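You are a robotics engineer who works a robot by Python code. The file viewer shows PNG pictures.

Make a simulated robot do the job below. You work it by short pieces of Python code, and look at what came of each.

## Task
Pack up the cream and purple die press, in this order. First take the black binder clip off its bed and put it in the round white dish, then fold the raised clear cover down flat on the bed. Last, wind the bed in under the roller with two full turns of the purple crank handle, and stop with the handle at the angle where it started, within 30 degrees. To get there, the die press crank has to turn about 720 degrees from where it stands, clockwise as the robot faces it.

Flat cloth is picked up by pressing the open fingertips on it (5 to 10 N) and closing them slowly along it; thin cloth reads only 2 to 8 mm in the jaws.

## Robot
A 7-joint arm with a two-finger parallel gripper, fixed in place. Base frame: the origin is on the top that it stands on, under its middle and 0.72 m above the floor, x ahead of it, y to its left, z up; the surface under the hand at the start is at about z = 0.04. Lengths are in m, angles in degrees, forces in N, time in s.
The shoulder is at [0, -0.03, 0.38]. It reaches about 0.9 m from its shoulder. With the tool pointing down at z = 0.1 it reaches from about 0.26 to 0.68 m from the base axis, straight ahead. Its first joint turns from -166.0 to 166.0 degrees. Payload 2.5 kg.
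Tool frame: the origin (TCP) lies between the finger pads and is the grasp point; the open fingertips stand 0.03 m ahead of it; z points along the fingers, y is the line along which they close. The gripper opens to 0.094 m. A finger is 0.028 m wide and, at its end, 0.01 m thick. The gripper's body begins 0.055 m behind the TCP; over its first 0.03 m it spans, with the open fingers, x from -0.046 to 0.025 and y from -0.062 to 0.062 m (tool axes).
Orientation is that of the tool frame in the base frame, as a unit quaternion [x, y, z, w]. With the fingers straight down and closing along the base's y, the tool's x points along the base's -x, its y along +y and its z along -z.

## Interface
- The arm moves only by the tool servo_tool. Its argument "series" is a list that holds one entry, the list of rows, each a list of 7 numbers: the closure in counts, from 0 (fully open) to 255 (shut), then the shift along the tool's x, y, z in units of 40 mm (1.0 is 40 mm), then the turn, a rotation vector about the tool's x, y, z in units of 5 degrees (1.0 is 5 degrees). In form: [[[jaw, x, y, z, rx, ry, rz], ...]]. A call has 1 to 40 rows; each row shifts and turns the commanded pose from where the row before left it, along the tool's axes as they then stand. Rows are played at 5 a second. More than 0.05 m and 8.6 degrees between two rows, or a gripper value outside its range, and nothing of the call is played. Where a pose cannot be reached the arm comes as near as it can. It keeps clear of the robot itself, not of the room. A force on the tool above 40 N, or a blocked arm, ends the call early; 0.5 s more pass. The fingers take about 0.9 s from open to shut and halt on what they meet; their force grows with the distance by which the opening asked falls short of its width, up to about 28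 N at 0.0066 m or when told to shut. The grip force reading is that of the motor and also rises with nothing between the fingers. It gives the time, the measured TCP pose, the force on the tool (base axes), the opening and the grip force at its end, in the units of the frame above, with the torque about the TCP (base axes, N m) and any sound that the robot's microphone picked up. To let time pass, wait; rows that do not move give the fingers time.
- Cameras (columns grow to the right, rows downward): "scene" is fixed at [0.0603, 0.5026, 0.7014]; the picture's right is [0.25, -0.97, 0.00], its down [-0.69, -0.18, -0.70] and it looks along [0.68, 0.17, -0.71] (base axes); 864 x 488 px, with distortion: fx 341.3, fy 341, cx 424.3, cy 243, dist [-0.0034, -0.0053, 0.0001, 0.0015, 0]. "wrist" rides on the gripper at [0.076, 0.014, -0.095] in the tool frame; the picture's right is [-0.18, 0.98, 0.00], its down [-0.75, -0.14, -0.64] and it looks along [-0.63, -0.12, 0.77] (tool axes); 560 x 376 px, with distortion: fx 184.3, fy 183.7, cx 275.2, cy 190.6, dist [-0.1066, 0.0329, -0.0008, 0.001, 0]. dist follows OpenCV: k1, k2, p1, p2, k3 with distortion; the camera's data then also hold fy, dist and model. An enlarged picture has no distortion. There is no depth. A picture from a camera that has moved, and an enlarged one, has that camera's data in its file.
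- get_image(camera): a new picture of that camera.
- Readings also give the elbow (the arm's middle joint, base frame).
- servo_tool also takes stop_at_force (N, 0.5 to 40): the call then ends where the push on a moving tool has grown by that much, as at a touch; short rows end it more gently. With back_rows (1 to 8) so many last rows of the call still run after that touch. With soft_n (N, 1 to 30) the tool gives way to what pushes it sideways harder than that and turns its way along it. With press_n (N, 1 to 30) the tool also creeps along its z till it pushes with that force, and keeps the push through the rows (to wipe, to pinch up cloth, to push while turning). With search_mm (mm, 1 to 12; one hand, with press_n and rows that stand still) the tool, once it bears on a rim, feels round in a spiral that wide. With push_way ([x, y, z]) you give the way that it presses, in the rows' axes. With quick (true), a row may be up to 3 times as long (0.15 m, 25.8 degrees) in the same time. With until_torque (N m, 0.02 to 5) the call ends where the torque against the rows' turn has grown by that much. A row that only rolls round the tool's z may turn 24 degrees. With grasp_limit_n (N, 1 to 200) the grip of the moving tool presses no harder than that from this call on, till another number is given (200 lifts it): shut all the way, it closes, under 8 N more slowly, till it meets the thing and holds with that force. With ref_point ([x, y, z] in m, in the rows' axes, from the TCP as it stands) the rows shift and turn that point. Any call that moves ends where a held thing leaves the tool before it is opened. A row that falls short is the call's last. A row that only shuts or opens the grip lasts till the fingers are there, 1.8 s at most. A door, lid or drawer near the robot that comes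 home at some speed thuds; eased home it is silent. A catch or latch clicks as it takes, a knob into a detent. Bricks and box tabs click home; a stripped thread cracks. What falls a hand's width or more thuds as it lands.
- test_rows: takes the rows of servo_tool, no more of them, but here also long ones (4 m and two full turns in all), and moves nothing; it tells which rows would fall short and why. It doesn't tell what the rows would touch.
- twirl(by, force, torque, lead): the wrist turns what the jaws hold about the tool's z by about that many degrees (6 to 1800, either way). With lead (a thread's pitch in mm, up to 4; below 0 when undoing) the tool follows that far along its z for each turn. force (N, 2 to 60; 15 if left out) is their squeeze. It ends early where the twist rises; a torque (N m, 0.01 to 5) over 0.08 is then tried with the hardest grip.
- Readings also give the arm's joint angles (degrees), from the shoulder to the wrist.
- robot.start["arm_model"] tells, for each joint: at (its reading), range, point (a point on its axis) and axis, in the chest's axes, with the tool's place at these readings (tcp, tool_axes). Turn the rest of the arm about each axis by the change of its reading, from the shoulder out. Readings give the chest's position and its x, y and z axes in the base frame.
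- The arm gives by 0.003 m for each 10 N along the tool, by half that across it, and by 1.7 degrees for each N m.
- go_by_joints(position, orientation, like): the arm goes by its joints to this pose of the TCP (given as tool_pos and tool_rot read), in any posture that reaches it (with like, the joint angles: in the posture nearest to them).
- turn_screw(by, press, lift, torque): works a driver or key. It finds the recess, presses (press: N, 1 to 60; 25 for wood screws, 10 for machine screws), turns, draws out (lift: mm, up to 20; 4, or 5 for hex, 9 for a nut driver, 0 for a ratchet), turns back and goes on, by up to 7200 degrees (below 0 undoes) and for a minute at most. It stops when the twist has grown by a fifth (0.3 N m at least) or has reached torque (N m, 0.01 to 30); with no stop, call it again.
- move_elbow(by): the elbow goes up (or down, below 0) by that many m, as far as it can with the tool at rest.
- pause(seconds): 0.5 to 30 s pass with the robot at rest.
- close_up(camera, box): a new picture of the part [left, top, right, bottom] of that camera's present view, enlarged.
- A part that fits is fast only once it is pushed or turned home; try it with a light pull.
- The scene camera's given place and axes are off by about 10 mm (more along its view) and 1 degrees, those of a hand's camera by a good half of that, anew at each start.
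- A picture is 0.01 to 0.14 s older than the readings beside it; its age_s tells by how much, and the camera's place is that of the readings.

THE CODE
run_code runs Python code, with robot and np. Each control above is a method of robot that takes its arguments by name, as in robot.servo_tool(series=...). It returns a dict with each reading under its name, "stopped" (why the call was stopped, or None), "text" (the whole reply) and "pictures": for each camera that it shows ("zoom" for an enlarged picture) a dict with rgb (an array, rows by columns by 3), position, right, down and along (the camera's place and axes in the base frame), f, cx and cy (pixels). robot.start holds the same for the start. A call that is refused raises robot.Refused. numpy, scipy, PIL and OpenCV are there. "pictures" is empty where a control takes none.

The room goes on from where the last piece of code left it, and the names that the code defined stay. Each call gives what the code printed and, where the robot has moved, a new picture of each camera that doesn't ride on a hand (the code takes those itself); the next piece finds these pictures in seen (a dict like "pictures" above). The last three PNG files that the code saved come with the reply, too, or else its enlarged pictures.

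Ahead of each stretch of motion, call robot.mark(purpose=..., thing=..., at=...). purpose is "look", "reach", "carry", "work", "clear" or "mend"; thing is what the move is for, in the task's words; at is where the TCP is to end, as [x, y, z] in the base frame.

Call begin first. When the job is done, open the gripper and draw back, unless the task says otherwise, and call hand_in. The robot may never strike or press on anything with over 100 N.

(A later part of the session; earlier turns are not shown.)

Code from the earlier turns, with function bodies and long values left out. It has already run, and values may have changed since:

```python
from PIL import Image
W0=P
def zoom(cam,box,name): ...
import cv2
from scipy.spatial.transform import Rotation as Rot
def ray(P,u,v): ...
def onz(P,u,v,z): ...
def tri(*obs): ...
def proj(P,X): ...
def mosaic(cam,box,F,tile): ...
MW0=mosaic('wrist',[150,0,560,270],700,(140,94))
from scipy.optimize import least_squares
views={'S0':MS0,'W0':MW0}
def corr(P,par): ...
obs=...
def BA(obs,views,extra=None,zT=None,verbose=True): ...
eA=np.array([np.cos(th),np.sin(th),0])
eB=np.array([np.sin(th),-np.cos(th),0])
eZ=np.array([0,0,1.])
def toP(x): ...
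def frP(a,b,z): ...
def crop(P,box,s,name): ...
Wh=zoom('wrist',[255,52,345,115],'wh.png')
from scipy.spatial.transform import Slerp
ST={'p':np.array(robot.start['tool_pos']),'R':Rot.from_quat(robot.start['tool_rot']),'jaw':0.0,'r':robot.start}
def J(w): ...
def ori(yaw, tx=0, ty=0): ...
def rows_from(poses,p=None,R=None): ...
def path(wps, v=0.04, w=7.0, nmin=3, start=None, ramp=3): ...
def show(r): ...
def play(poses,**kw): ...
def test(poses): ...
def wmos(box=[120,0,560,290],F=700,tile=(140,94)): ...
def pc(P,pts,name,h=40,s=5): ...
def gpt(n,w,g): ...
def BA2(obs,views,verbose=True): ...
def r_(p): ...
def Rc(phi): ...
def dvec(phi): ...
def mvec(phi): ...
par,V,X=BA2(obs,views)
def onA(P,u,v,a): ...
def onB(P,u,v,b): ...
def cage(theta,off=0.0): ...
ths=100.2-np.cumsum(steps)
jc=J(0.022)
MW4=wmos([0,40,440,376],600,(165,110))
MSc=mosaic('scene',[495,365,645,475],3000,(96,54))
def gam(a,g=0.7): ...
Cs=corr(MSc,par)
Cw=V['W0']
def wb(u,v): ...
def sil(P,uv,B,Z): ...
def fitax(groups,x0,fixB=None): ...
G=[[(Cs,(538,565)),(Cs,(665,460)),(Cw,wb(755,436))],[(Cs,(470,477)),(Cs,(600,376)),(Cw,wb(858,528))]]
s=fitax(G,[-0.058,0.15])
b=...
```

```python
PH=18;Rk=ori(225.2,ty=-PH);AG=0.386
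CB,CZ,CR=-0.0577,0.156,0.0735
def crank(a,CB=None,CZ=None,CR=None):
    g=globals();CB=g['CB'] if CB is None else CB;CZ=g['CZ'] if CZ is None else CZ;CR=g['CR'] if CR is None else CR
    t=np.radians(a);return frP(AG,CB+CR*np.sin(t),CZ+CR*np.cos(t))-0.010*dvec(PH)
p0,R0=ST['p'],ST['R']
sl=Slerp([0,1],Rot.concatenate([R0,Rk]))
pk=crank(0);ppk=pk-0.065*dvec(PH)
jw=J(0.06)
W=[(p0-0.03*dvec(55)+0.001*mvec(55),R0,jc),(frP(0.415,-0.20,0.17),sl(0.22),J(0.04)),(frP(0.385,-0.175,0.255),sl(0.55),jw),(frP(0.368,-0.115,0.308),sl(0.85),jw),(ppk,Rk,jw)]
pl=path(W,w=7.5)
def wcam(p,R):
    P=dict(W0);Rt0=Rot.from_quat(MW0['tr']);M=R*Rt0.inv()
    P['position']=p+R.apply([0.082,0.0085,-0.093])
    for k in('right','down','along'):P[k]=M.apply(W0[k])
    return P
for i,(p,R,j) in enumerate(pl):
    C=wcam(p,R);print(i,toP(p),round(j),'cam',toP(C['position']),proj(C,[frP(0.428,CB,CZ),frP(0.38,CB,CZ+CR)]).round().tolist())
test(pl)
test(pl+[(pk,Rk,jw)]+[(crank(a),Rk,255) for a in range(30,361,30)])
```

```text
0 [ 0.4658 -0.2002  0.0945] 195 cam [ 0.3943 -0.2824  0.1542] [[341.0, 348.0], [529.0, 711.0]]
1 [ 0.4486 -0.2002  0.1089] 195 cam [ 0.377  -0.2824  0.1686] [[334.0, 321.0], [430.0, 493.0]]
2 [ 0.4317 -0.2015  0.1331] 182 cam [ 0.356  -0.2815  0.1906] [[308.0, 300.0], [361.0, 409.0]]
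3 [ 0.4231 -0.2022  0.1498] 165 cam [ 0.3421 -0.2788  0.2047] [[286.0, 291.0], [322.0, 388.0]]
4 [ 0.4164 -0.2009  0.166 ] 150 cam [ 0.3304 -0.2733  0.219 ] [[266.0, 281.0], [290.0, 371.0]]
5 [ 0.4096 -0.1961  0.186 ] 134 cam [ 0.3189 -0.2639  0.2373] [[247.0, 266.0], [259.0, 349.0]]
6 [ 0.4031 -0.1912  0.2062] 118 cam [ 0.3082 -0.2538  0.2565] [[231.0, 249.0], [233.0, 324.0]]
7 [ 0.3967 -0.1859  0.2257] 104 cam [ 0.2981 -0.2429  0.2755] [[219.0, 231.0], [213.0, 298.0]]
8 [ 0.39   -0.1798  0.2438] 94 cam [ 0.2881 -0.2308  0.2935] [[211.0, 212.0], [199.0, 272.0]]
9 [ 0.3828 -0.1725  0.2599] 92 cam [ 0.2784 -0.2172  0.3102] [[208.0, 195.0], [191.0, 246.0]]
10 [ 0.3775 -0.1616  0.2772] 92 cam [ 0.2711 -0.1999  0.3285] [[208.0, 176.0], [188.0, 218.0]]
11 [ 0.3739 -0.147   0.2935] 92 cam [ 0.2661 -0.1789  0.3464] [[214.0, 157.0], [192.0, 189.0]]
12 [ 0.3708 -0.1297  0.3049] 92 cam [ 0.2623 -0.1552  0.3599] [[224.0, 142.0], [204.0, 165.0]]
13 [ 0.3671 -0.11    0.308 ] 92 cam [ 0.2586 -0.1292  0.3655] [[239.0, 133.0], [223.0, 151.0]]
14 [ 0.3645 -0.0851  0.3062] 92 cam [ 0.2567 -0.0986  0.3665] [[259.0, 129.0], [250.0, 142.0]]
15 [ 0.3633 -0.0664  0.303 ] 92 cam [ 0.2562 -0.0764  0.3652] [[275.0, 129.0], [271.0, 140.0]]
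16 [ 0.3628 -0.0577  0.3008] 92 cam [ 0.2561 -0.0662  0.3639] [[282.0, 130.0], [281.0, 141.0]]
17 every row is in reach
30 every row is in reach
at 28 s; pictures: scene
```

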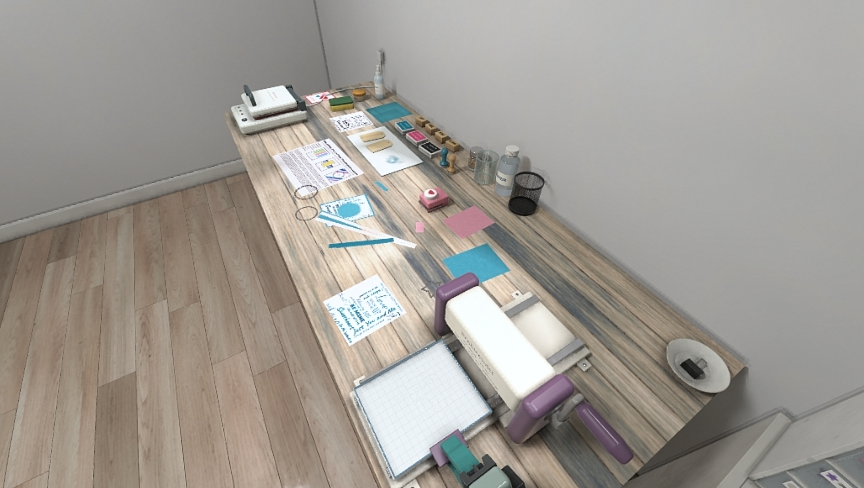

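```python
mid=(frP(0.379,-0.165,0.272),sl(0.65),jw)
pl=path([W[0],W[1],mid],w=7.5,ramp=2)
robot.mark(purpose='clear',thing='clear cover',at=mid[0].tolist())
r=play(pl)
MW5=wmos([120,110,300,280],1100,(96,64));Image.fromarray(gam(MW5['rgb'])).save('a.png');print(MW5['rgb'].shape)
MW5b=wmos([60,0,560,280],600,(165,110));Image.fromarray(MW5b['rgb']).save('b.png')
```

```text
t: 33.6
tool_pos: [0.1477, 0.3844, 0.2734]
tool_rot: [-0.133, 0.954, 0.209, 0.169]
wrist_force: [-0.5, -0.4, 0.0]
ft_torque: [0.0, 0.02, -0.01]
opening: 0.0592
grip_force: 0.0
joint angles: [-54.4, 19.4, 22.2, 133.2, 82.0, -14.8, -28.2]
elbow: [0.0792, 0.1077, 0.7144]
joints allow a turn about the tool's z of: [200.0, -40.0]
chest position: [-0.0004, 0.0009, 0.3802]
chest axes: [[1.0, 0.0, 0.0], [0.0, 1.0, 0.0], [0.0, 0.0, 1.0]]
P [ 0.3768 -0.1661  0.2734] err [-0.0023 -0.0008  0.0014] [-0.0447  0.0858  0.0468]
(1113, 1164, 3)
at 34 s; pictures: scene, a.png, b.png
```

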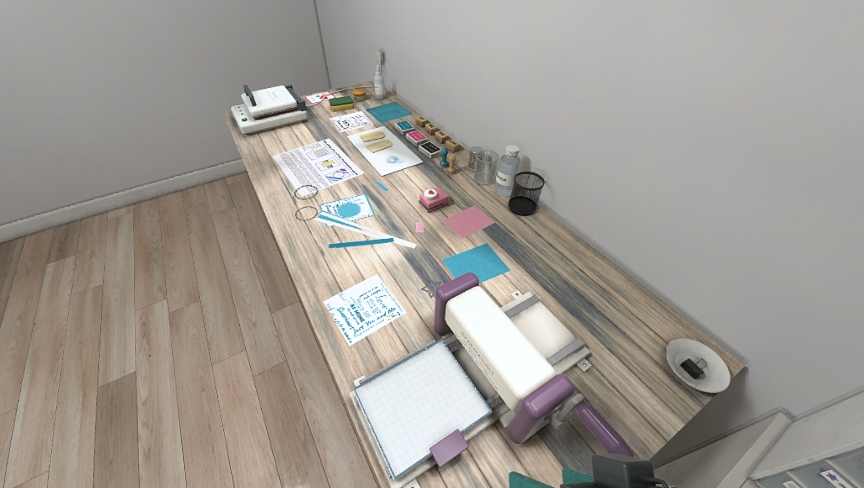

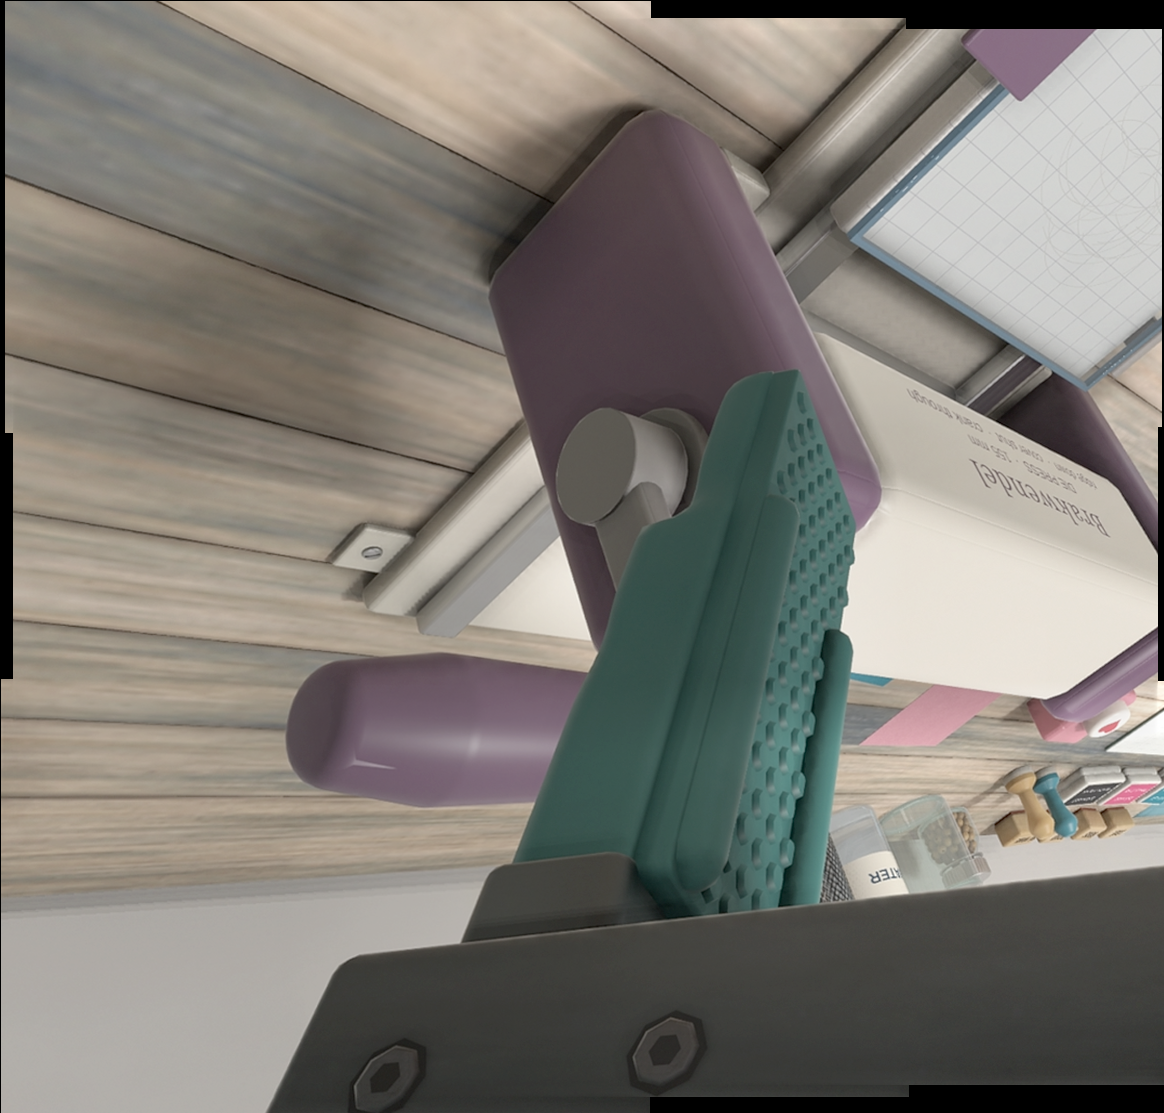

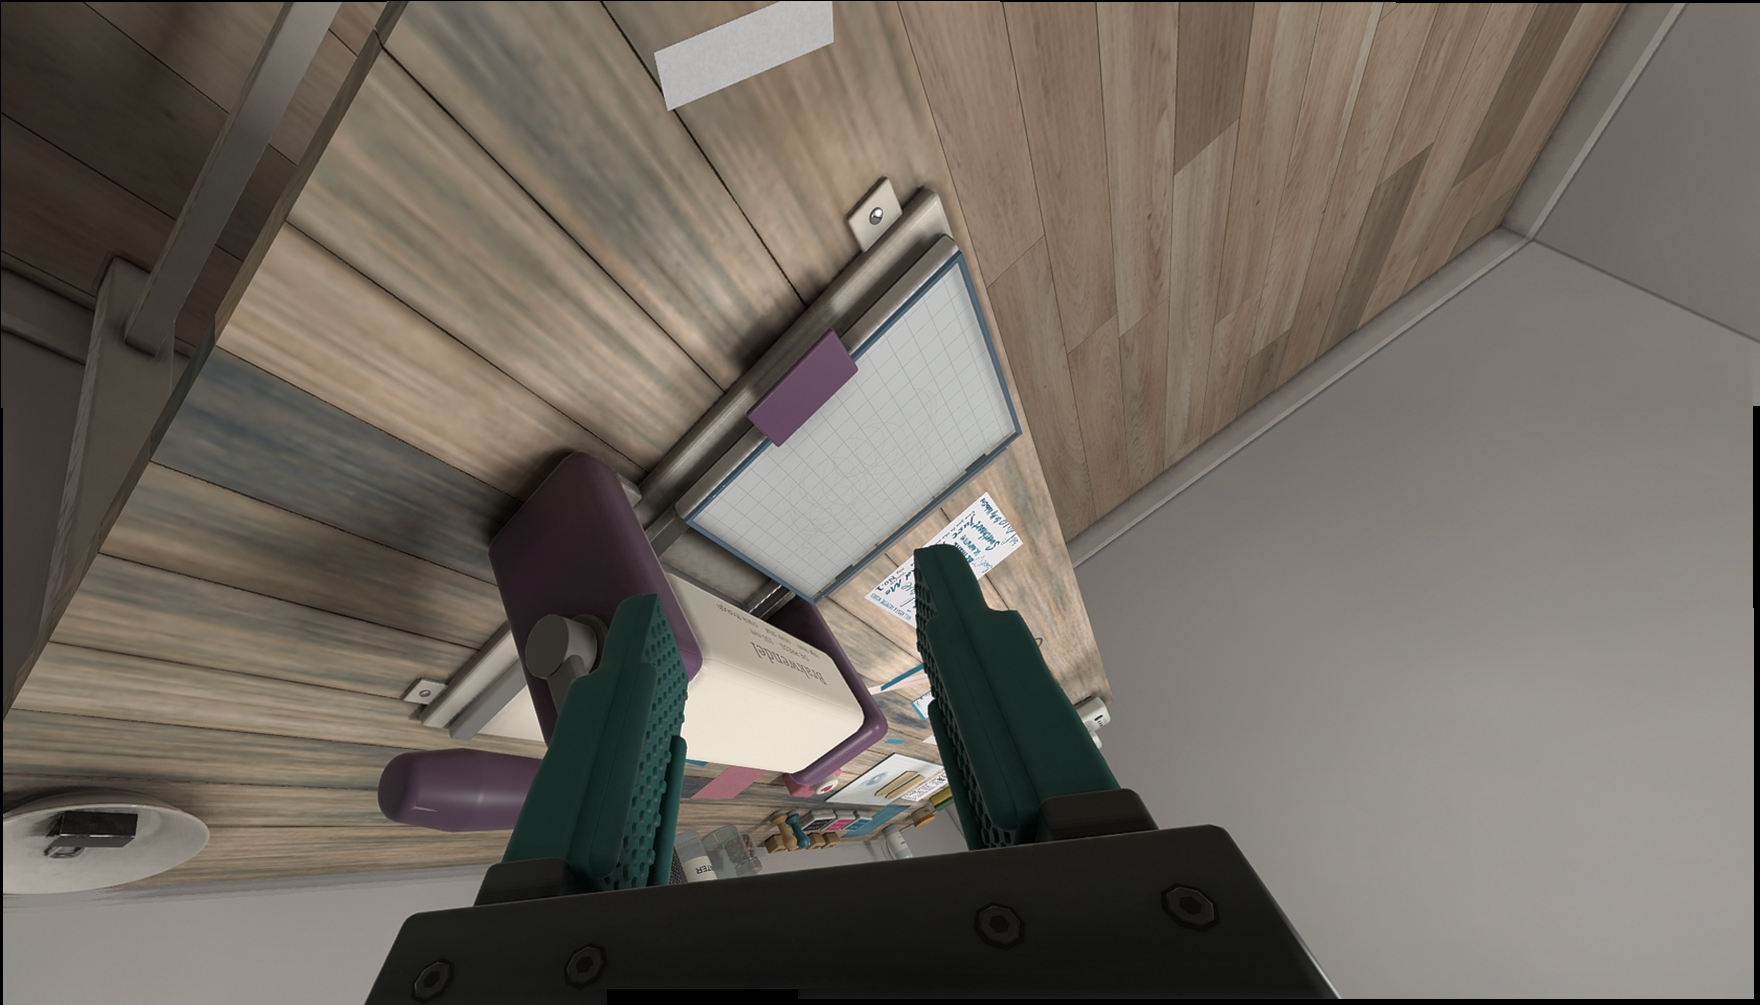

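```python
views['W5']=MW5b
for n,uv in {'scr1':(426,692),'pV':(987,491),'pW':(864,597),'pH':(1024,540)}.items(): obs[n][1]['W5']=uv
obs['scr3']=(None,{'W1':(391,217),'W5':(877,215),'W4':(634,147)})
obs['ws1']=('T',{'W1':(331,478),'W5':(654,53),'W4':(191,598)})
obs['ws2']=('T',{'W1':(367,474),'W5':(668,111),'W4':(323,574)})
obs['ws3']=('T',{'W1':(242,294),'W5':(834,42),'W4':(202,160)})
views['W4']=MW4;obs['pW'][1]['W4']=(1165,306)
par,V,X=BA2(obs,views)
Cs=corr(MSc,par);Cw=V['W0'];C5=dict(MW5);C5.update({k:V['W5'][k] for k in('position','right','down','along')})
s=fitax([[(Cs,(735,445)),(Cs,(851,350)),(Cw,wb(778,545)),(Cw,wb(640,760))],[(Cs,(995,768)),(Cs,(1138,658)),(Cw,wb(376,182)),(Cw,wb(225,455)),(C5,(442,652)),(C5,(428,806))],[(Cs,(1120,878)),(Cs,(1226,795)),(Cw,wb(195,85)),(Cw,wb(82,280))]],[-0.058,0.235]);print('handle',s.x,np.round(s.fun*1000,1));hfit=s.x
face=[(556,478),(566,439),(588,414),(607,408),(628,420),(637,450),(630,487),(607,516),(585,525),(564,510)]
def r_(p):
    out=[np.hypot(*(toP(onA(C5,*uv,p[0]))[1:]-p[1:3]))-p[3] for uv in face]
    for P,uv in G0:
        rr,a=sil(P,uv,p[1],p[2]);out+=[rr-p[3],a-p[0]]
    return out
G0=[(Cs,(538,565)),(Cs,(665,460)),(Cw,wb(755,436))]
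s=least_squares(r_,[0.428,-0.058,0.156,0.0135]);print('hub',s.x,np.round(s.fun*1000,1));hub=s.x
print('radius',np.hypot(hfit[0]-hub[1],hfit[1]-hub[2]),'angle',np.degrees(np.arctan2(hfit[0]-hub[1],hfit[1]-hub[2])))
for a,b in(('scr3','scr1'),('bed_nl','bed_nr'),('bed_fl','bed_fr'),('scr1','scr2'),('bed_nr','bed_fr')):
    d=X[b]-X[a];print(a,b,np.degrees(np.arctan2(d[1],d[0])))
```

```text
scene [ 0.0014  0.0006 -0.0129] [-0.4097  0.6365 -0.3075] wrist [ 0.0066 -0.0057  0.0016] [-0.4544 -0.2162 -0.0119] z [0.0403 0.0732] g [ 0.0133  0.0006  0.0242 -0.0634  0.0213  0.039 ] cost 46.65484733574222
[[-3.2, 2.2], [-1.6, 1.9], [1.0, -2.6], [4.8, -2.2], [1.0, -0.9], [0.7, -0.2], [-4.6, 2.2], [-3.7, 2.1], [-0.1, 3.0], [-1.4, 4.3], [1.0, -18.4], [4.4, -17.7], [-0.3, 0.6], [-0.2, 0.3], [-2.2, -0.3]]
[[ 0.0002  0.0001 -0.0002 -0.0011  0.0003  0.0013]
 [ 0.0003 -0.0001  0.     -0.     -0.001   0.0002]
 [-0.0002  0.0003 -0.0002  0.0011  0.0002  0.0001]
 [-0.0003  0.0001  0.0001  0.0005  0.0001 -0.0006]
 [ 0.0001 -0.0001  0.0002 -0.0001 -0.0002 -0.0003]]
pV [0.3488 0.7301 0.0404] [ 0.7639 -0.2669  0.0404] [[-0.4, 0.4], [-0.6, 0.0], [0.2, -0.3], [-0.1, 0.2]]
pW [0.4548 0.6391 0.0404] [ 0.774  -0.1276  0.0404] [[0.9, 2.3], [-0.6, 0.3], [0.3, -0.6], [0.4, 0.4], [0.1, 0.8]]
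pH [0.4358 0.8302 0.0401] [ 0.8962 -0.2758  0.0401] [[0.4, 1.7], [0.8, -0.3], [0.7, 0.1], [-0.8, 3.2]]
st1 [0.5921 0.8893 0.0403] [ 1.0482 -0.2065  0.0403] [[0.3, -0.4], [0.2, -0.9], [0.3, 0.2]]
st2 [0.6552 0.7324 0.0403] [ 0.9813 -0.0512  0.0403] [[-0.3, -0.2], [0.3, 0.2], [-0.5, 0.4]]
sh1 [0.9514 1.272  0.0403] [ 1.573  -0.2213  0.0403] [[0.8, -0.5], [0.2, -0.7], [0.1, -0.2]]
sh2 [1.1138 1.1323 0.0405] [ 1.5883 -0.0075  0.0405] [[-3.1, 0.2], [-2.4, 0.2]]
sh3 [0.9326 0.9223 0.0403] [1.3115 0.0118 0.0403] [[-0.3, -0.7], [0.0, -0.6], [-0.4, 0.3]]
sh4 [0.771  1.0622 0.0402] [ 1.297  -0.2014  0.0402] [[1.9, -0.4], [1.2, -0.4]]
blue [0.6318 0.4255 0.0403] [0.7471 0.1485 0.0403] [[0.4, -0.4], [0.4, -0.6]]
pink [0.798  0.4792 0.0406] [0.9023 0.2286 0.0406] [[0.6, 0.3], [-0.7, 0.4], [0.1, -1.7]]
tc [ 0.4977 -0.0433  0.0403] [0.32   0.3836 0.0403] [[-0.2, 0.8], [0.1, 1.6]]
scr1 [0.4237 0.2668 0.0424] [0.4879 0.1127 0.0424] [[-0.1, 0.4], [0.3, 0.4], [-0.2, 0.1]]
scr2 [0.5615 0.4058 0.0433] [0.6836 0.1125 0.0433] [[-0.0, 0.1], [0.0, 0.1]]
cov_tl [0.2805 0.6997 0.2345] [ 0.6941 -0.294   0.2345] [[-0.1, -0.4], [0.1, 0.8], [-0.7, -0.2]]
cov_tr [0.4105 0.57   0.2346] [ 0.6937 -0.1104  0.2346] [[-1.2, -0.3], [-1.5, -0.4], [0.0, 0.5], [-0.2, -0.8]]
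cov_bl [0.2618 0.6801 0.0845] [ 0.6671 -0.2934  0.0845] [[-1.4, -0.0], [-0.2, -0.4], [0.1, 0.8]]
cov_br [0.391  0.5516 0.0842] [ 0.6669 -0.1113  0.0842] [[1.2, -1.8], [-0.1, -1.2], [0.1, 0.4], [-0.3, -4.2]]
tab_l [0.3298 0.6577 0.2572] [ 0.699  -0.2294  0.2572] [[-1.0, 0.5], [-0.0, 0.4], [-0.1, 0.4]]
tab_r [0.3677 0.6185 0.2579] [ 0.698  -0.1749  0.2579] [[1.8, -0.3], [0.0, -1.4], [0.8, -0.3]]
bed_nr [0.2813 0.4368 0.0731] [ 0.5082 -0.1082  0.0731] [[-0.3, 0.9], [0.3, 2.1], [-0.1, 1.1], [-0.3, -0.9]]
bed_fl [0.2559 0.678  0.0733] [ 0.6614 -0.2961  0.0733] [[-0.8, 0.3], [-0.5, 0.3]]
bed_fr [0.3902 0.5459 0.0727] [ 0.6623 -0.1077  0.0727] [[0.2, -1.1], [1.2, -0.9], [0.1, 0.1], [-0.5, 1.1]]
clipa [0.281  0.5241 0.09  ] [ 0.5699 -0.1699  0.09  ] [[2.1, -0.1], [1.1, 1.4], [-0.9, -0.7]]
clipb [0.2525 0.5111 0.09  ] [ 0.5405 -0.181   0.09  ] [[1.8, -1.0], [0.2, -0.4], [-0.4, -0.6]]
bed_nl [0.149  0.5709 0.0735] [ 0.5101 -0.2965  0.0735] [[0.2, 0.7], [0.5, -0.3]]
blue2 [0.6267 0.5943 0.0404] [0.8633 0.026  0.0404] [[-0.7, -0.9], [-0.8, -0.0], [1.2, -0.6]]
pink2 [0.7123 0.558  0.0401] [0.8978 0.1123 0.0401] [[-1.9, 0.3], [0.1, 1.6]]
scr3 [0.1468 0.5417 0.0441] [ 0.4878 -0.2775  0.0441] [[-0.1, 0.1], [-0.4, -0.0], [0.1, -0.2]]
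ws1 [0.1003 0.434  0.0403] [ 0.3786 -0.2347  0.0403] [[0.4, -0.2], [0.6, -0.5], [0.1, 0.3]]
ws2 [0.1154 0.4393 0.0402] [ 0.393  -0.2277  0.0402] [[0.2, 0.0], [0.5, -0.3], [0.0, 0.2]]
ws3 [0.0925 0.5051 0.0404] [ 0.4236 -0.2903  0.0404] [[0.6, 0.3], [-0.0, -0.3], [-0.0, -0.3]]
handle [-0.0578  0.2297  0.0108  0.4215  0.0122  0.3745  0.0087  0.3576] [-0.1 -0.   0.2 -0.2 -0.2  0.   0.2  0.2  0.2  0.2 -0.2 -0.2 -0.2  0.   0.2  0.1 -0.2 -0.4  0.3  0.3  0.5  0.2 -0.2  0.   0.   0.1 -0.3 -0.3]
hub [ 0.4285 -0.0575  0.1559  0.0141] [ 0.3  0.6  0.1 -0.3 -0.4  0.1  0.6  0.1  0.3 -0.2 -0.1  0.3 -1.   0.1 -0.1 -0.1]
radius 0.07377867893555148 angle -0.2639091597387228
scr3 scr1 -44.795910600797654
bed_nl bed_nr -45.37867419109328
bed_fl bed_fr -44.528828035580005
scr1 scr2 45.23410668107868
bed_nr bed_fr 45.0260926945226
at 34 s; pictures: none, as the robot has not moved
```

```python
CB,CZ,CR=-0.0576,0.1559,0.0738
am=robot.start['arm_model'];q0=np.array(am['at']);PT=np.array(am['point']);AX=np.array(am['axis']);AX/=np.linalg.norm(AX,axis=1)[:,None]
TA=np.array(am['tool_axes']).T;chest=np.array([0,0,0.38]);rng=np.array(am['range'])
def fk(q):
    R=np.eye(3);t=np.zeros(3);ax=[];pt=[]
    for i in range(7):
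        ax.append(R@AX[i]);pt.append(R@PT[i]+t+chest)
        Ri=Rot.from_rotvec(AX[i]*np.radians(q[i]-q0[i])).as_matrix()
        t=t+R@(PT[i]-Ri@PT[i]);R=R@Ri
    p=R@np.array(am['tcp'])+t+chest;ax=np.array(ax);pt=np.array(pt)
    return p,Rot.from_matrix(R@TA),np.vstack([np.cross(ax,p-pt).T,ax.T]),pt
def track(q,poses,sub=4):
    q=np.array(q,float);out=[]
    for p,R,*_ in poses:
        pa,Ra,_,_=fk(q)
        for k in range(sub+2):
            pc_,Rc_,Jm,_=fk(q);f=1/max(sub-k,1)
            e=np.r_[p-pc_,(R*Rc_.inv()).as_rotvec()]*f
            q=q+np.degrees(Jm.T@np.linalg.solve(Jm@Jm.T+1e-6*np.eye(6),e))
        out.append(q.copy())
    return np.array(out)
qn=np.array(ST['r']['joint angles']);print(fk(qn)[0],ST['r']['tool_pos'])
print('check last move',track([-105.6,67.0,-30.2,115.6,27.0,-37.7,119.8],pl)[-1],qn)
print('check fold',track([-70.3,59.1,-11.4,54.6,-1.9,38.7,113.2],[cage(t) for t in ths])[-1],[-107.4,60.0,-35.1,117.4,18.6,-28.4,123.5])
def Rkk(phi,roll): return Rot.from_rotvec(eA*np.radians(roll))*ori(225.2,ty=-phi)
def crk(a,R,AG=0.386):
    t=np.radians(a);return frP(AG,CB+CR*np.sin(t),CZ+CR*np.cos(t))-0.010*R.apply([0,0,1])
for phi,roll in((0,0),(8,0),(18,0),(30,0),(40,0),(10,20),(10,-20),(18,25),(18,-25),(30,20),(30,-20)):
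    R=Rkk(phi,roll);pk=crk(0,R)
    ap=path([(pk-0.065*R.apply([0,0,1]),R,0),(pk,R,0)])
    qa=track(qn,ap);qc=track(qa[-1],[(crk(a,R),R) for a in range(15,721,15)],sub=2)
    print(phi,roll,'zB %.2f'%(R.apply([0,0,1])@eB),'appr max',np.abs(np.diff(qa,axis=0)).max().round(),'start',qa[-1].round(),'\n    min',qc.min(0).round(),'max',qc.max(0).round(),'step',np.abs(np.diff(qc,axis=0)).max(0).round())
```

```text
[0.1478 0.3853 0.2738] [0.1477, 0.3844, 0.2734]
check last move [-97.2664  20.3761 -26.8593 133.191  -30.3361  -2.1414  89.0373] [-54.4  19.4  22.2 133.2  82.  -14.8 -28.2]
check fold [-111.0699   62.1294  -39.8625  117.7584   11.9598  -27.6599  133.2133] [-107.4, 60.0, -35.1, 117.4, 18.6, -28.4, 123.5]
0 0 zB 0.00 appr max 26.0 start [ -16.   38.   52.  118.  136.  -45. -130.] 
    min [ -34.   38.   33.  115.  115.  -46. -135.] max [  -9.   54.   54.  121.  136.  -29. -111.] step [3. 2. 3. 1. 3. 2. 3.]
8 0 zB 0.00 appr max 27.0 start [ -19.   32.   47.  124.  131.  -34. -124.] 
    min [ -43.   32.   19.  121.   97.  -35. -128.] max [-13.  48.  48. 127. 131. -15. -91.] step [5. 2. 4. 1. 5. 3. 6.]
18 0 zB 0.00 appr max 26.0 start [ -30.   25.   32.  131.  117.  -19. -108.] 
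    min [ -42.   25.   12.  127.   55.  -35. -110.] max [-16.  54.  50. 134. 116.  -6. -55.] step [ 8.  4.  8.  1. 23.  6. 23.]
30 0 zB 0.00 appr max 24.0 start [-41.  22.  22. 139.  57. -18. -46.] 
    min [-44.  23.  23. 134.  27. -48. -56.] max [-16.  56.  41. 142.  68. -18. -33.] step [5. 4. 2. 1. 6. 3. 3.]
40 0 zB 0.00 appr max 10.0 start [-42.  24.  21. 145.  34. -32. -22.] 
    min [-50.  24.  19. 138.  11. -60. -32.] max [-24.  58.  35. 147.  48. -32. -17.] step [4. 4. 1. 1. 5. 3. 2.]
10 20 zB -0.34 appr max 40.0 start [   6.   45.   66.  128.  126.  -27. -127.] 
    min [ -39.   42.   14.  126.  100.  -28. -136.] max [  12.   54.   67.  128.  130.   10. -104.] step [14.  3. 13.  0.  6. 10.  9.]
10 -20 zB 0.34 appr max 18.0 start [ -40.   31.   33.  122.  122.  -47. -110.] 
    min [ -53.   31.   21.  115.   93.  -53. -111.] max [-34.  53.  39. 127. 121. -36. -85.] step [3. 3. 2. 1. 4. 2. 4.]
18 25 zB -0.40 appr max 17.0 start [ -8.  30.  42. 134.  45.   7. -42.] 
    min [-21.  26.  28. 130.  35. -27. -73.] max [  5.  68.  57. 134.  81.  13. -44.] step [ 9.  9. 14.  0.  7. 13.  6.]
18 -25 zB 0.40 appr max 16.0 start [-49.  30.  27. 126. 110. -46. -98.] 
    min [-58.  29.  17. 118.  79. -55. -98.] max [-41.  54.  35. 131. 110. -38. -70.] step [2. 3. 2. 2. 5. 2. 5.]
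30 20 zB -0.30 appr max 25.0 start [ -7.  30.  47. 141.  14. -15. -11.] 
    min [-25.  31.  36. 137.   1. -40. -27.] max [  5.  62.  53. 141.  32. -14. -12.] step [5. 4. 2. 1. 3. 4. 2.]
30 -20 zB 0.30 appr max 12.0 start [-54.  26.  19. 135.  85. -37. -73.] 
    min [-60.  25.  16. 127.  51. -53. -74.] max [-40.  54.  32. 140.  88. -34. -45.] step [2. 4. 1. 2. 6. 3. 5.]
at 34 s; pictures: none, as the robot has not moved
```

```python
Rk=Rkk(25,-20);zk=Rk.apply([0,0,1]);pk=crk(0,Rk)
jw=J(0.056)
ap=path([(pk-0.062*zk+np.array([0,0,0.004]),Rk,jw),(pk-0.03*zk,Rk,jw),(pk,Rk,jw)],v=0.03,w=5,ramp=2)
def boxpts(x,y,z,n=7): return np.array(np.meshgrid(np.linspace(*x,n),np.linspace(*y,n),np.linspace(*z,n))).reshape(3,-1).T
def hand(w):
    f=np.vstack([boxpts((-.014,.014),(w/2,w/2+.011),(0.005,.03)),boxpts((-.014,.014),(w/2,w/2+.018),(-.055,.005))])
    return np.vstack([f,f*[1,-1,1]]),np.vstack([boxpts((-.046,.025),(-.062,.062),(-.085,-.055)),boxpts((-.055,.055),(-.062,.062),(-.25,-.085)),boxpts((.06,.105),(-.01,.035),(-.12,-.075))])
M=np.stack([eA,eB,eZ])
for p,R,j in ap:
    f,b=hand(0.094*(1-j/255));f=(p+R.apply(f))@M.T;b=(p+R.apply(b))@M.T
    dh=np.hypot(np.maximum(np.hypot(f[:,1]-CB,f[:,2]-CZ-CR)-0.0122,0),np.maximum(0.355-f[:,0],0)).min()
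    print(toP(p),'to handle %.3f'%dh,'maxA f %.3f b %.3f'%(f[:,0].max(),b[:,0].max()))
f,b=hand(0.024);p=crk(180,Rk);f=(p+Rk.apply(f))@M.T;b=(p+Rk.apply(b))@M.T;print('bottom',f.min(0),f.max(0),b.min(0),b.max(0))
print(track(qn,ap).round())
test(ap+[(crk(a,Rk),Rk,255) for a in range(15,361,15)])
```

```text
[ 0.3769 -0.1629  0.2733] to handle 0.052 maxA f 0.418 b 0.409
[ 0.3719 -0.1576  0.2762] to handle 0.049 maxA f 0.412 b 0.404
[ 0.3663 -0.1512  0.2795] to handle 0.044 maxA f 0.405 b 0.398
[ 0.3612 -0.1447  0.2825] to handle 0.039 maxA f 0.398 b 0.392
[ 0.3565 -0.138   0.2853] to handle 0.035 maxA f 0.392 b 0.387
[ 0.3524 -0.1311  0.2878] to handle 0.031 maxA f 0.386 b 0.381
[ 0.349  -0.1237  0.29  ] to handle 0.029 maxA f 0.381 b 0.376
[ 0.3464 -0.1158  0.2919] to handle 0.029 maxA f 0.376 b 0.372
[ 0.345  -0.107   0.2935] to handle 0.031 maxA f 0.373 b 0.368
[ 0.346  -0.0963  0.2946] to handle 0.031 maxA f 0.373 b 0.367
[ 0.3571 -0.0785  0.2932] to handle 0.030 maxA f 0.383 b 0.376
[ 0.3674 -0.0712  0.2676] to handle 0.017 maxA f 0.393 b 0.386
[ 0.3774 -0.0639  0.2466] to handle 0.016 maxA f 0.403 b 0.396
[ 0.3818 -0.0607  0.2382] to handle 0.016 maxA f 0.407 b 0.400
bottom [ 0.3458 -0.108   0.0516] [ 0.4071 -0.0278  0.1533] [ 0.2263 -0.2044  0.1008] [ 0.4002 -0.0159  0.3466]
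[[-55.  19.  22. 133.  85. -15. -33.]
 [-55.  18.  22. 133.  95. -17. -45.]
 [-54.  18.  24. 133. 103. -19. -56.]
 [-53.  17.  25. 133. 108. -22. -65.]
 [-52.  16.  27. 133. 111. -25. -72.]
 [-52.  16.  28. 133. 114. -28. -77.]
 [-52.  16.  28. 133. 115. -31. -82.]
 [-52.  16.  29. 133. 115. -34. -86.]
 [-52.  16.  29. 133. 115. -37. -90.]
 [-51.  16.  29. 134. 114. -39. -94.]
 [-50.  17.  27. 133. 112. -40. -97.]
 [-51.  21.  25. 133. 105. -38. -91.]
 [-51.  25.  23. 133.  99. -37. -87.]
 [-51.  26.  22. 132.  97. -37. -85.]]
38 every row is in reach
at 34 s; pictures: scene
```

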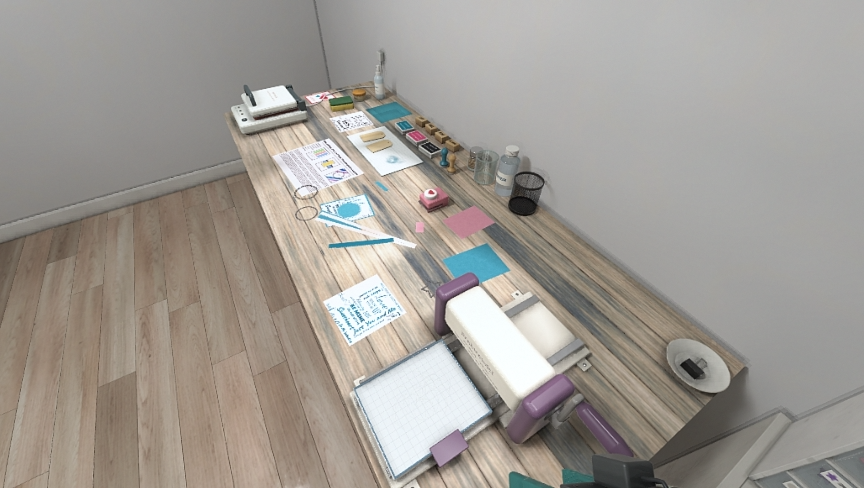

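```python
p0,R0=ST['p'],ST['R'];sl=Slerp([0,1],Rot.concatenate([R0,Rk]))
c1=frP(0.365,-0.125,0.305);c2=pk-0.095*zk
def bez(s): return (1-s)**3*p0+3*s*(1-s)**2*c1+3*s*s*(1-s)*c2+s**3*pk
ss=[0.03,0.09,0.17,0.26,0.35,0.44,0.53,0.62,0.71,0.8,0.88,0.94,0.98,1]
ap=[(bez(s),sl(min(1,s/0.66)),J(0.059)) for s in ss]
dmin=[]
for p,R,j in ap:
    f,b=hand(0.059);f=(p+R.apply(f))@M.T
    dmin.append(np.hypot(np.maximum(np.hypot(f[:,1]-CB,f[:,2]-CZ-CR)-0.0122,0),np.maximum(0.355-f[:,0],0)).min())
print(np.round(dmin,3),np.abs(np.array(rows_from(ap))[:,4:]).max()*5)
if min(dmin)>0.012:
    robot.mark(purpose='reach',thing='purple crank handle',at=pk.tolist())
    r=play(ap+[(pk,Rk,255)],grasp_limit_n=25)
    Wz=zoom('wrist',[170,60,400,240],'a.png')
    Sz=zoom('scene',[490,350,680,488],'b.png')
```

```text
[0.052 0.047 0.042 0.036 0.031 0.03  0.031 0.029 0.025 0.019 0.016 0.017 0.017 0.017] 5.412624345065824
t: 38.1
tool_pos: [0.2239, 0.3134, 0.2396]
tool_rot: [-0.404, 0.874, -0.075, 0.259]
wrist_force: [-0.3, 0.1, 0.5]
ft_torque: [0.02, 0.02, -0.02]
opening: 0.0273
grip_force: 25.0
joint angles: [-49.5, 26.4, 23.7, 132.1, 97.5, -37.7, -85.5]
elbow: [0.113, 0.1291, 0.69]
joints allow a turn about the tool's z of: [260.0, -80.0]
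chest position: [-0.0004, 0.0009, 0.3802]
chest axes: [[1.0, 0.0, 0.0], [0.0, 1.0, 0.0], [0.0, 0.0, 1.0]]
P [ 0.3801 -0.062   0.2396] err [-0.002  -0.0003  0.0014] [-0.0973  0.338   0.0189]
a.png (375, 560, 3) 356.9 259.5 274.0
b.png (486, 864, 3) 1186.2 -128.8 -372.3
at 38 s; pictures: scene, a.png, b.png
```

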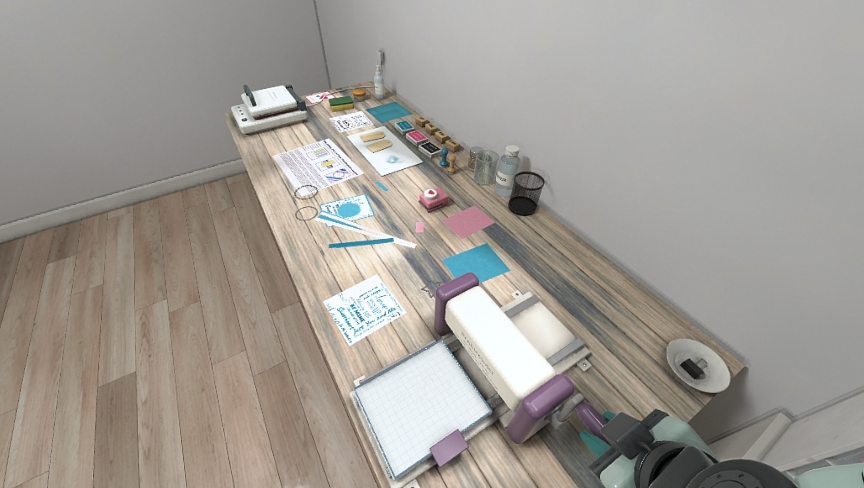

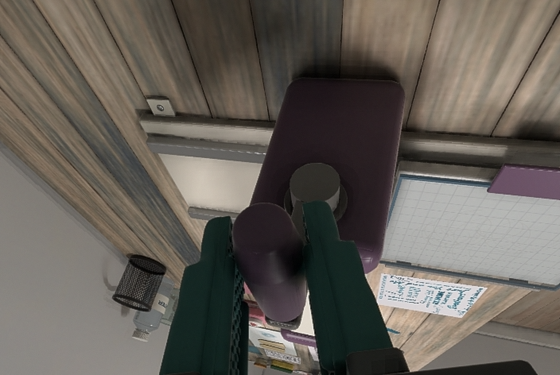

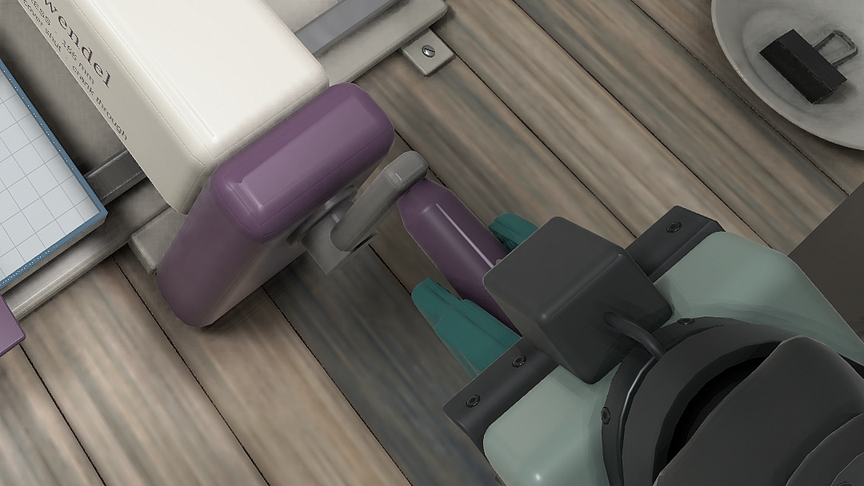

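```python
off=0.5*(np.array(r['tool_pos'])-pk)
def wind(a0,a1,step=12.,ramp=(0.3,0.6,0.85)):
    n=int(np.ceil((a1-a0)/step-2*sum(ramp)));w=np.r_[ramp,np.ones(n),ramp[::-1]]
    an=a0+np.cumsum(w)/w.sum()*(a1-a0)
    return [(crk(a,Rk)+off,Rk,255) for a in an]
def radial(r):
    q=toP(np.array(r['tool_pos'])+0.010*Rot.from_quat(r['tool_rot']).apply([0,0,1]));a=np.arctan2(q[1]-CB,q[2]-CZ);F=toP(r['wrist_force'])
    print('angle',np.degrees(a),'rad',np.hypot(q[1]-CB,q[2]-CZ),'A',q[0],'F ax,rad,tan',F[0],F[1]*np.sin(a)+F[2]*np.cos(a),F[1]*np.cos(a)-F[2]*np.sin(a),'torque P',toP(r['ft_torque']))
robot.mark(purpose='work',thing='wind the purple crank handle two turns clockwise',at=crk(720,Rk).tolist())
r=play(wind(0,120));radial(r)
Wz=zoom('wrist',[170,60,400,240],'a.png')
Sz=zoom('scene',[340,290,680,488],'b.png')
```

```text
t: 41.1
tool_pos: [0.2689, 0.268, 0.1314]
tool_rot: [-0.403, 0.875, -0.07, 0.259]
wrist_force: [0.2, -0.8, 7.5]
ft_torque: [0.2, 0.3, 0.0]
opening: 0.0252
grip_force: 25.3
joint angles: [-42.9, 43.4, 18.8, 135.4, 60.5, -39.9, -56.6]
elbow: [0.1932, 0.1671, 0.6212]
joints allow a turn about the tool's z of: [280.0, -250.0]
chest position: [-0.0004, 0.0009, 0.3802]
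chest axes: [[1.0, 0.0, 0.0001], [0.0, 1.0, 0.0001], [-0.0001, -0.0001, 1.0]]
P [0.3796 0.002  0.1314] err [-0.0014 -0.0005  0.0032] [-0.5762  0.1449  0.3154]
angle 117.85074213469747 rad 0.07076741159152716 A 0.38384437572282276 F ax,rad,tan -0.4267297472364979 -2.879886258386097 -6.960902014939041 torque P [ 0.3538 -0.0695  0.    ]
a.png (375, 560, 3) 356.9 259.5 274.0
b.png (486, 864, 3) 829.8 222.7 -114.3
at 41 s; pictures: scene, a.png, b.png
```

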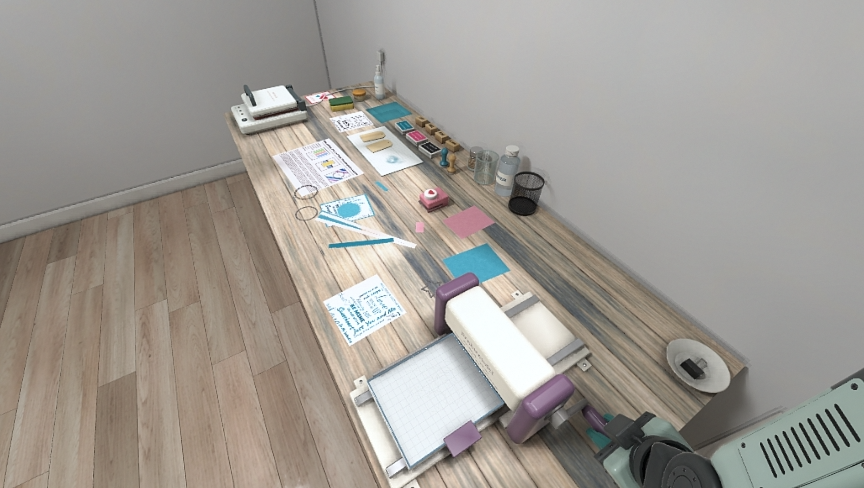

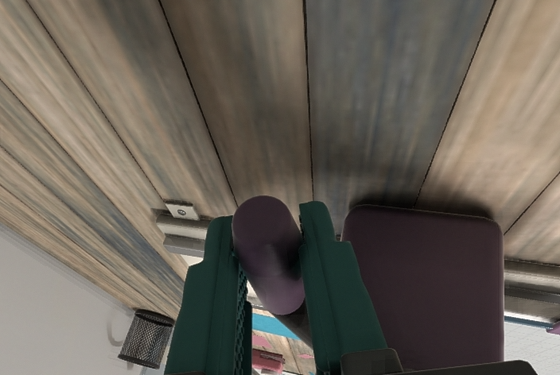

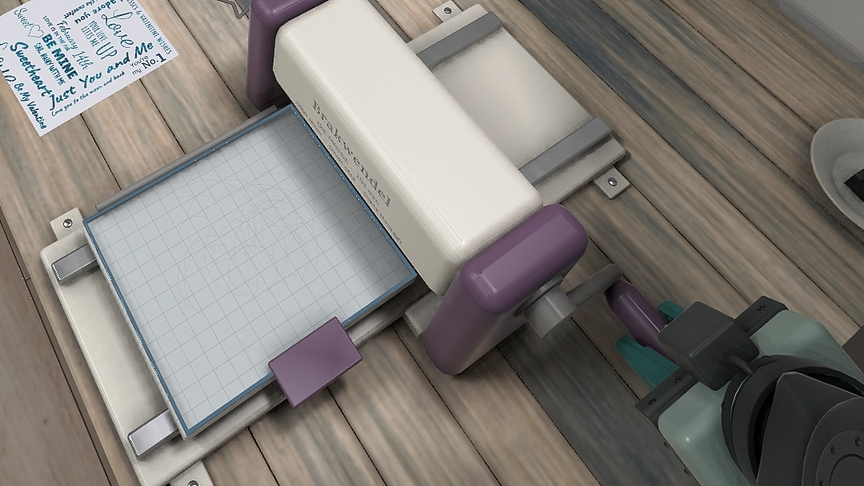

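```python
def seat(name='a.png'):
    r=ST['r'];z=robot.close_up(camera='wrist',box=[235,130,335,220])['pictures']['zoom'];z['cam']='wrist';z['tp']=np.array(r['tool_pos']);z['tr']=np.array(r['tool_rot']);C=corr(z,par)
    im=gam(z['rgb'],0.55).copy();Rt=Rot.from_quat(r['tool_rot'])
    hc=z['tp']+Rt.apply([0,0,0.010]);hP=toP(hc)
    for a_,rr in((0.3576,0.0087),(0.3745,0.0122)):
        t=np.linspace(0,2*np.pi,40);c=np.array([frP(a_,hP[1]+rr*np.cos(x),hP[2]+rr*np.sin(x)) for x in t])
        for u,v in proj(C,c): cv2.circle(im,(int(round(u)),int(round(v))),1,(255,255,0),-1)
    Image.fromarray(im).resize((1120,750),Image.BICUBIC).save(name);return C
Cseat=seat()
Sz=zoom('scene',[530,385,640,455],'b.png')
```

```text
b.png (486, 864, 3) 2344.2 -673.1 -976.3
at 41 s; pictures: a.png, b.png
```

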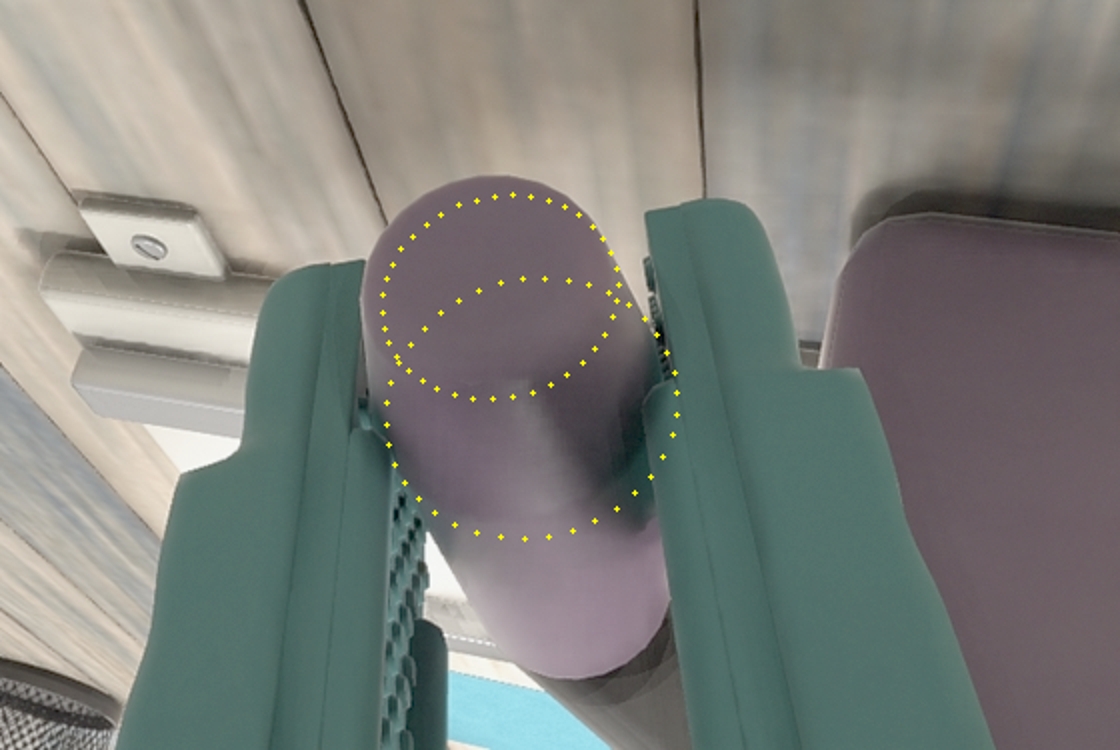

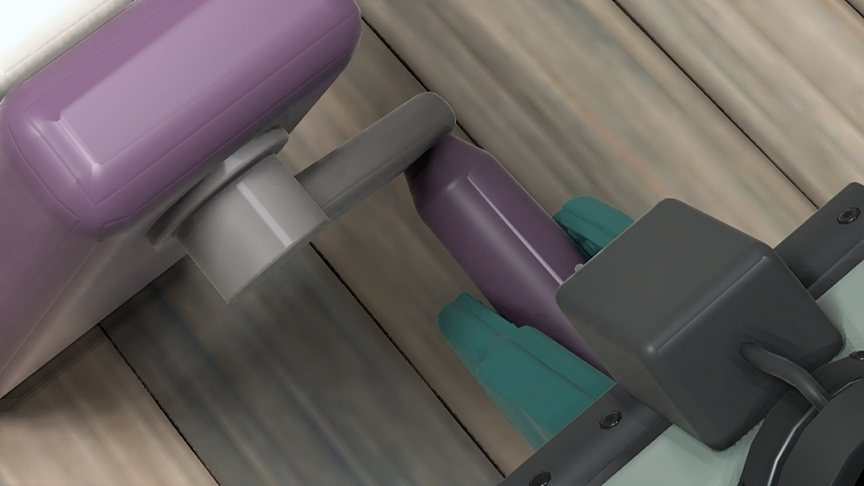

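```python
ek=zk-(zk@eA)*eA;ek/=np.linalg.norm(ek)
def wind(a0,a1,step=12.,ramp=(0.3,0.6,0.85)):
    n=int(np.ceil((a1-a0)/step-2*sum(ramp)));w=np.r_[ramp,np.ones(n),ramp[::-1]]
    an=a0+np.cumsum(w)/w.sum()*(a1-a0)
    return [(crk(a,Rk)+off+ek*0.003*np.clip((a-120)/50,0,1),Rk,255) for a in an]
r=play(wind(120,360));radial(r)
Cseat=seat()
Sz=zoom('scene',[340,290,680,488],'b.png')
```

```text
t: 45.5
tool_pos: [0.183, 0.3524, 0.2308]
tool_rot: [-0.406, 0.875, -0.059, 0.257]
wrist_force: [1.2, -2.5, 3.7]
ft_torque: [-0.32, -0.29, -0.05]
opening: 0.0242
grip_force: 24.1
joint angles: [-51.1, 31.1, 31.2, 128.2, 98.9, -43.5, -81.6]
elbow: [0.1218, 0.1502, 0.6744]
joints allow a turn about the tool's z of: [250.0, -90.0]
chest position: [-0.0004, 0.0008, 0.3802]
chest axes: [[1.0, -0.0001, 0.0], [0.0001, 1.0, 0.0], [0.0, 0.0, 1.0]]
stops so far: 1, the hardest at 45 N
stopped in row 20: the force on the tool passed its limit at 45 N (the readings are from after the stop); the commanded pose is now the measured one
P [ 0.379  -0.1185  0.2308] err [-0.0426  0.0396 -0.0053] [-1.8596 -0.1901  0.3283]
angle -41.21969857665303 rad 0.08813033036730492 A 0.3832556235993089 F ax,rad,tan -0.928365789384989 1.0612192990252105 4.403629248753354 torque P [-0.4313 -0.0227 -0.05  ]
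b.png (486, 864, 3) 829.8 222.7 -114.3
at 46 s; hardest force stop 45 N; pictures: scene, a.png, b.png
```

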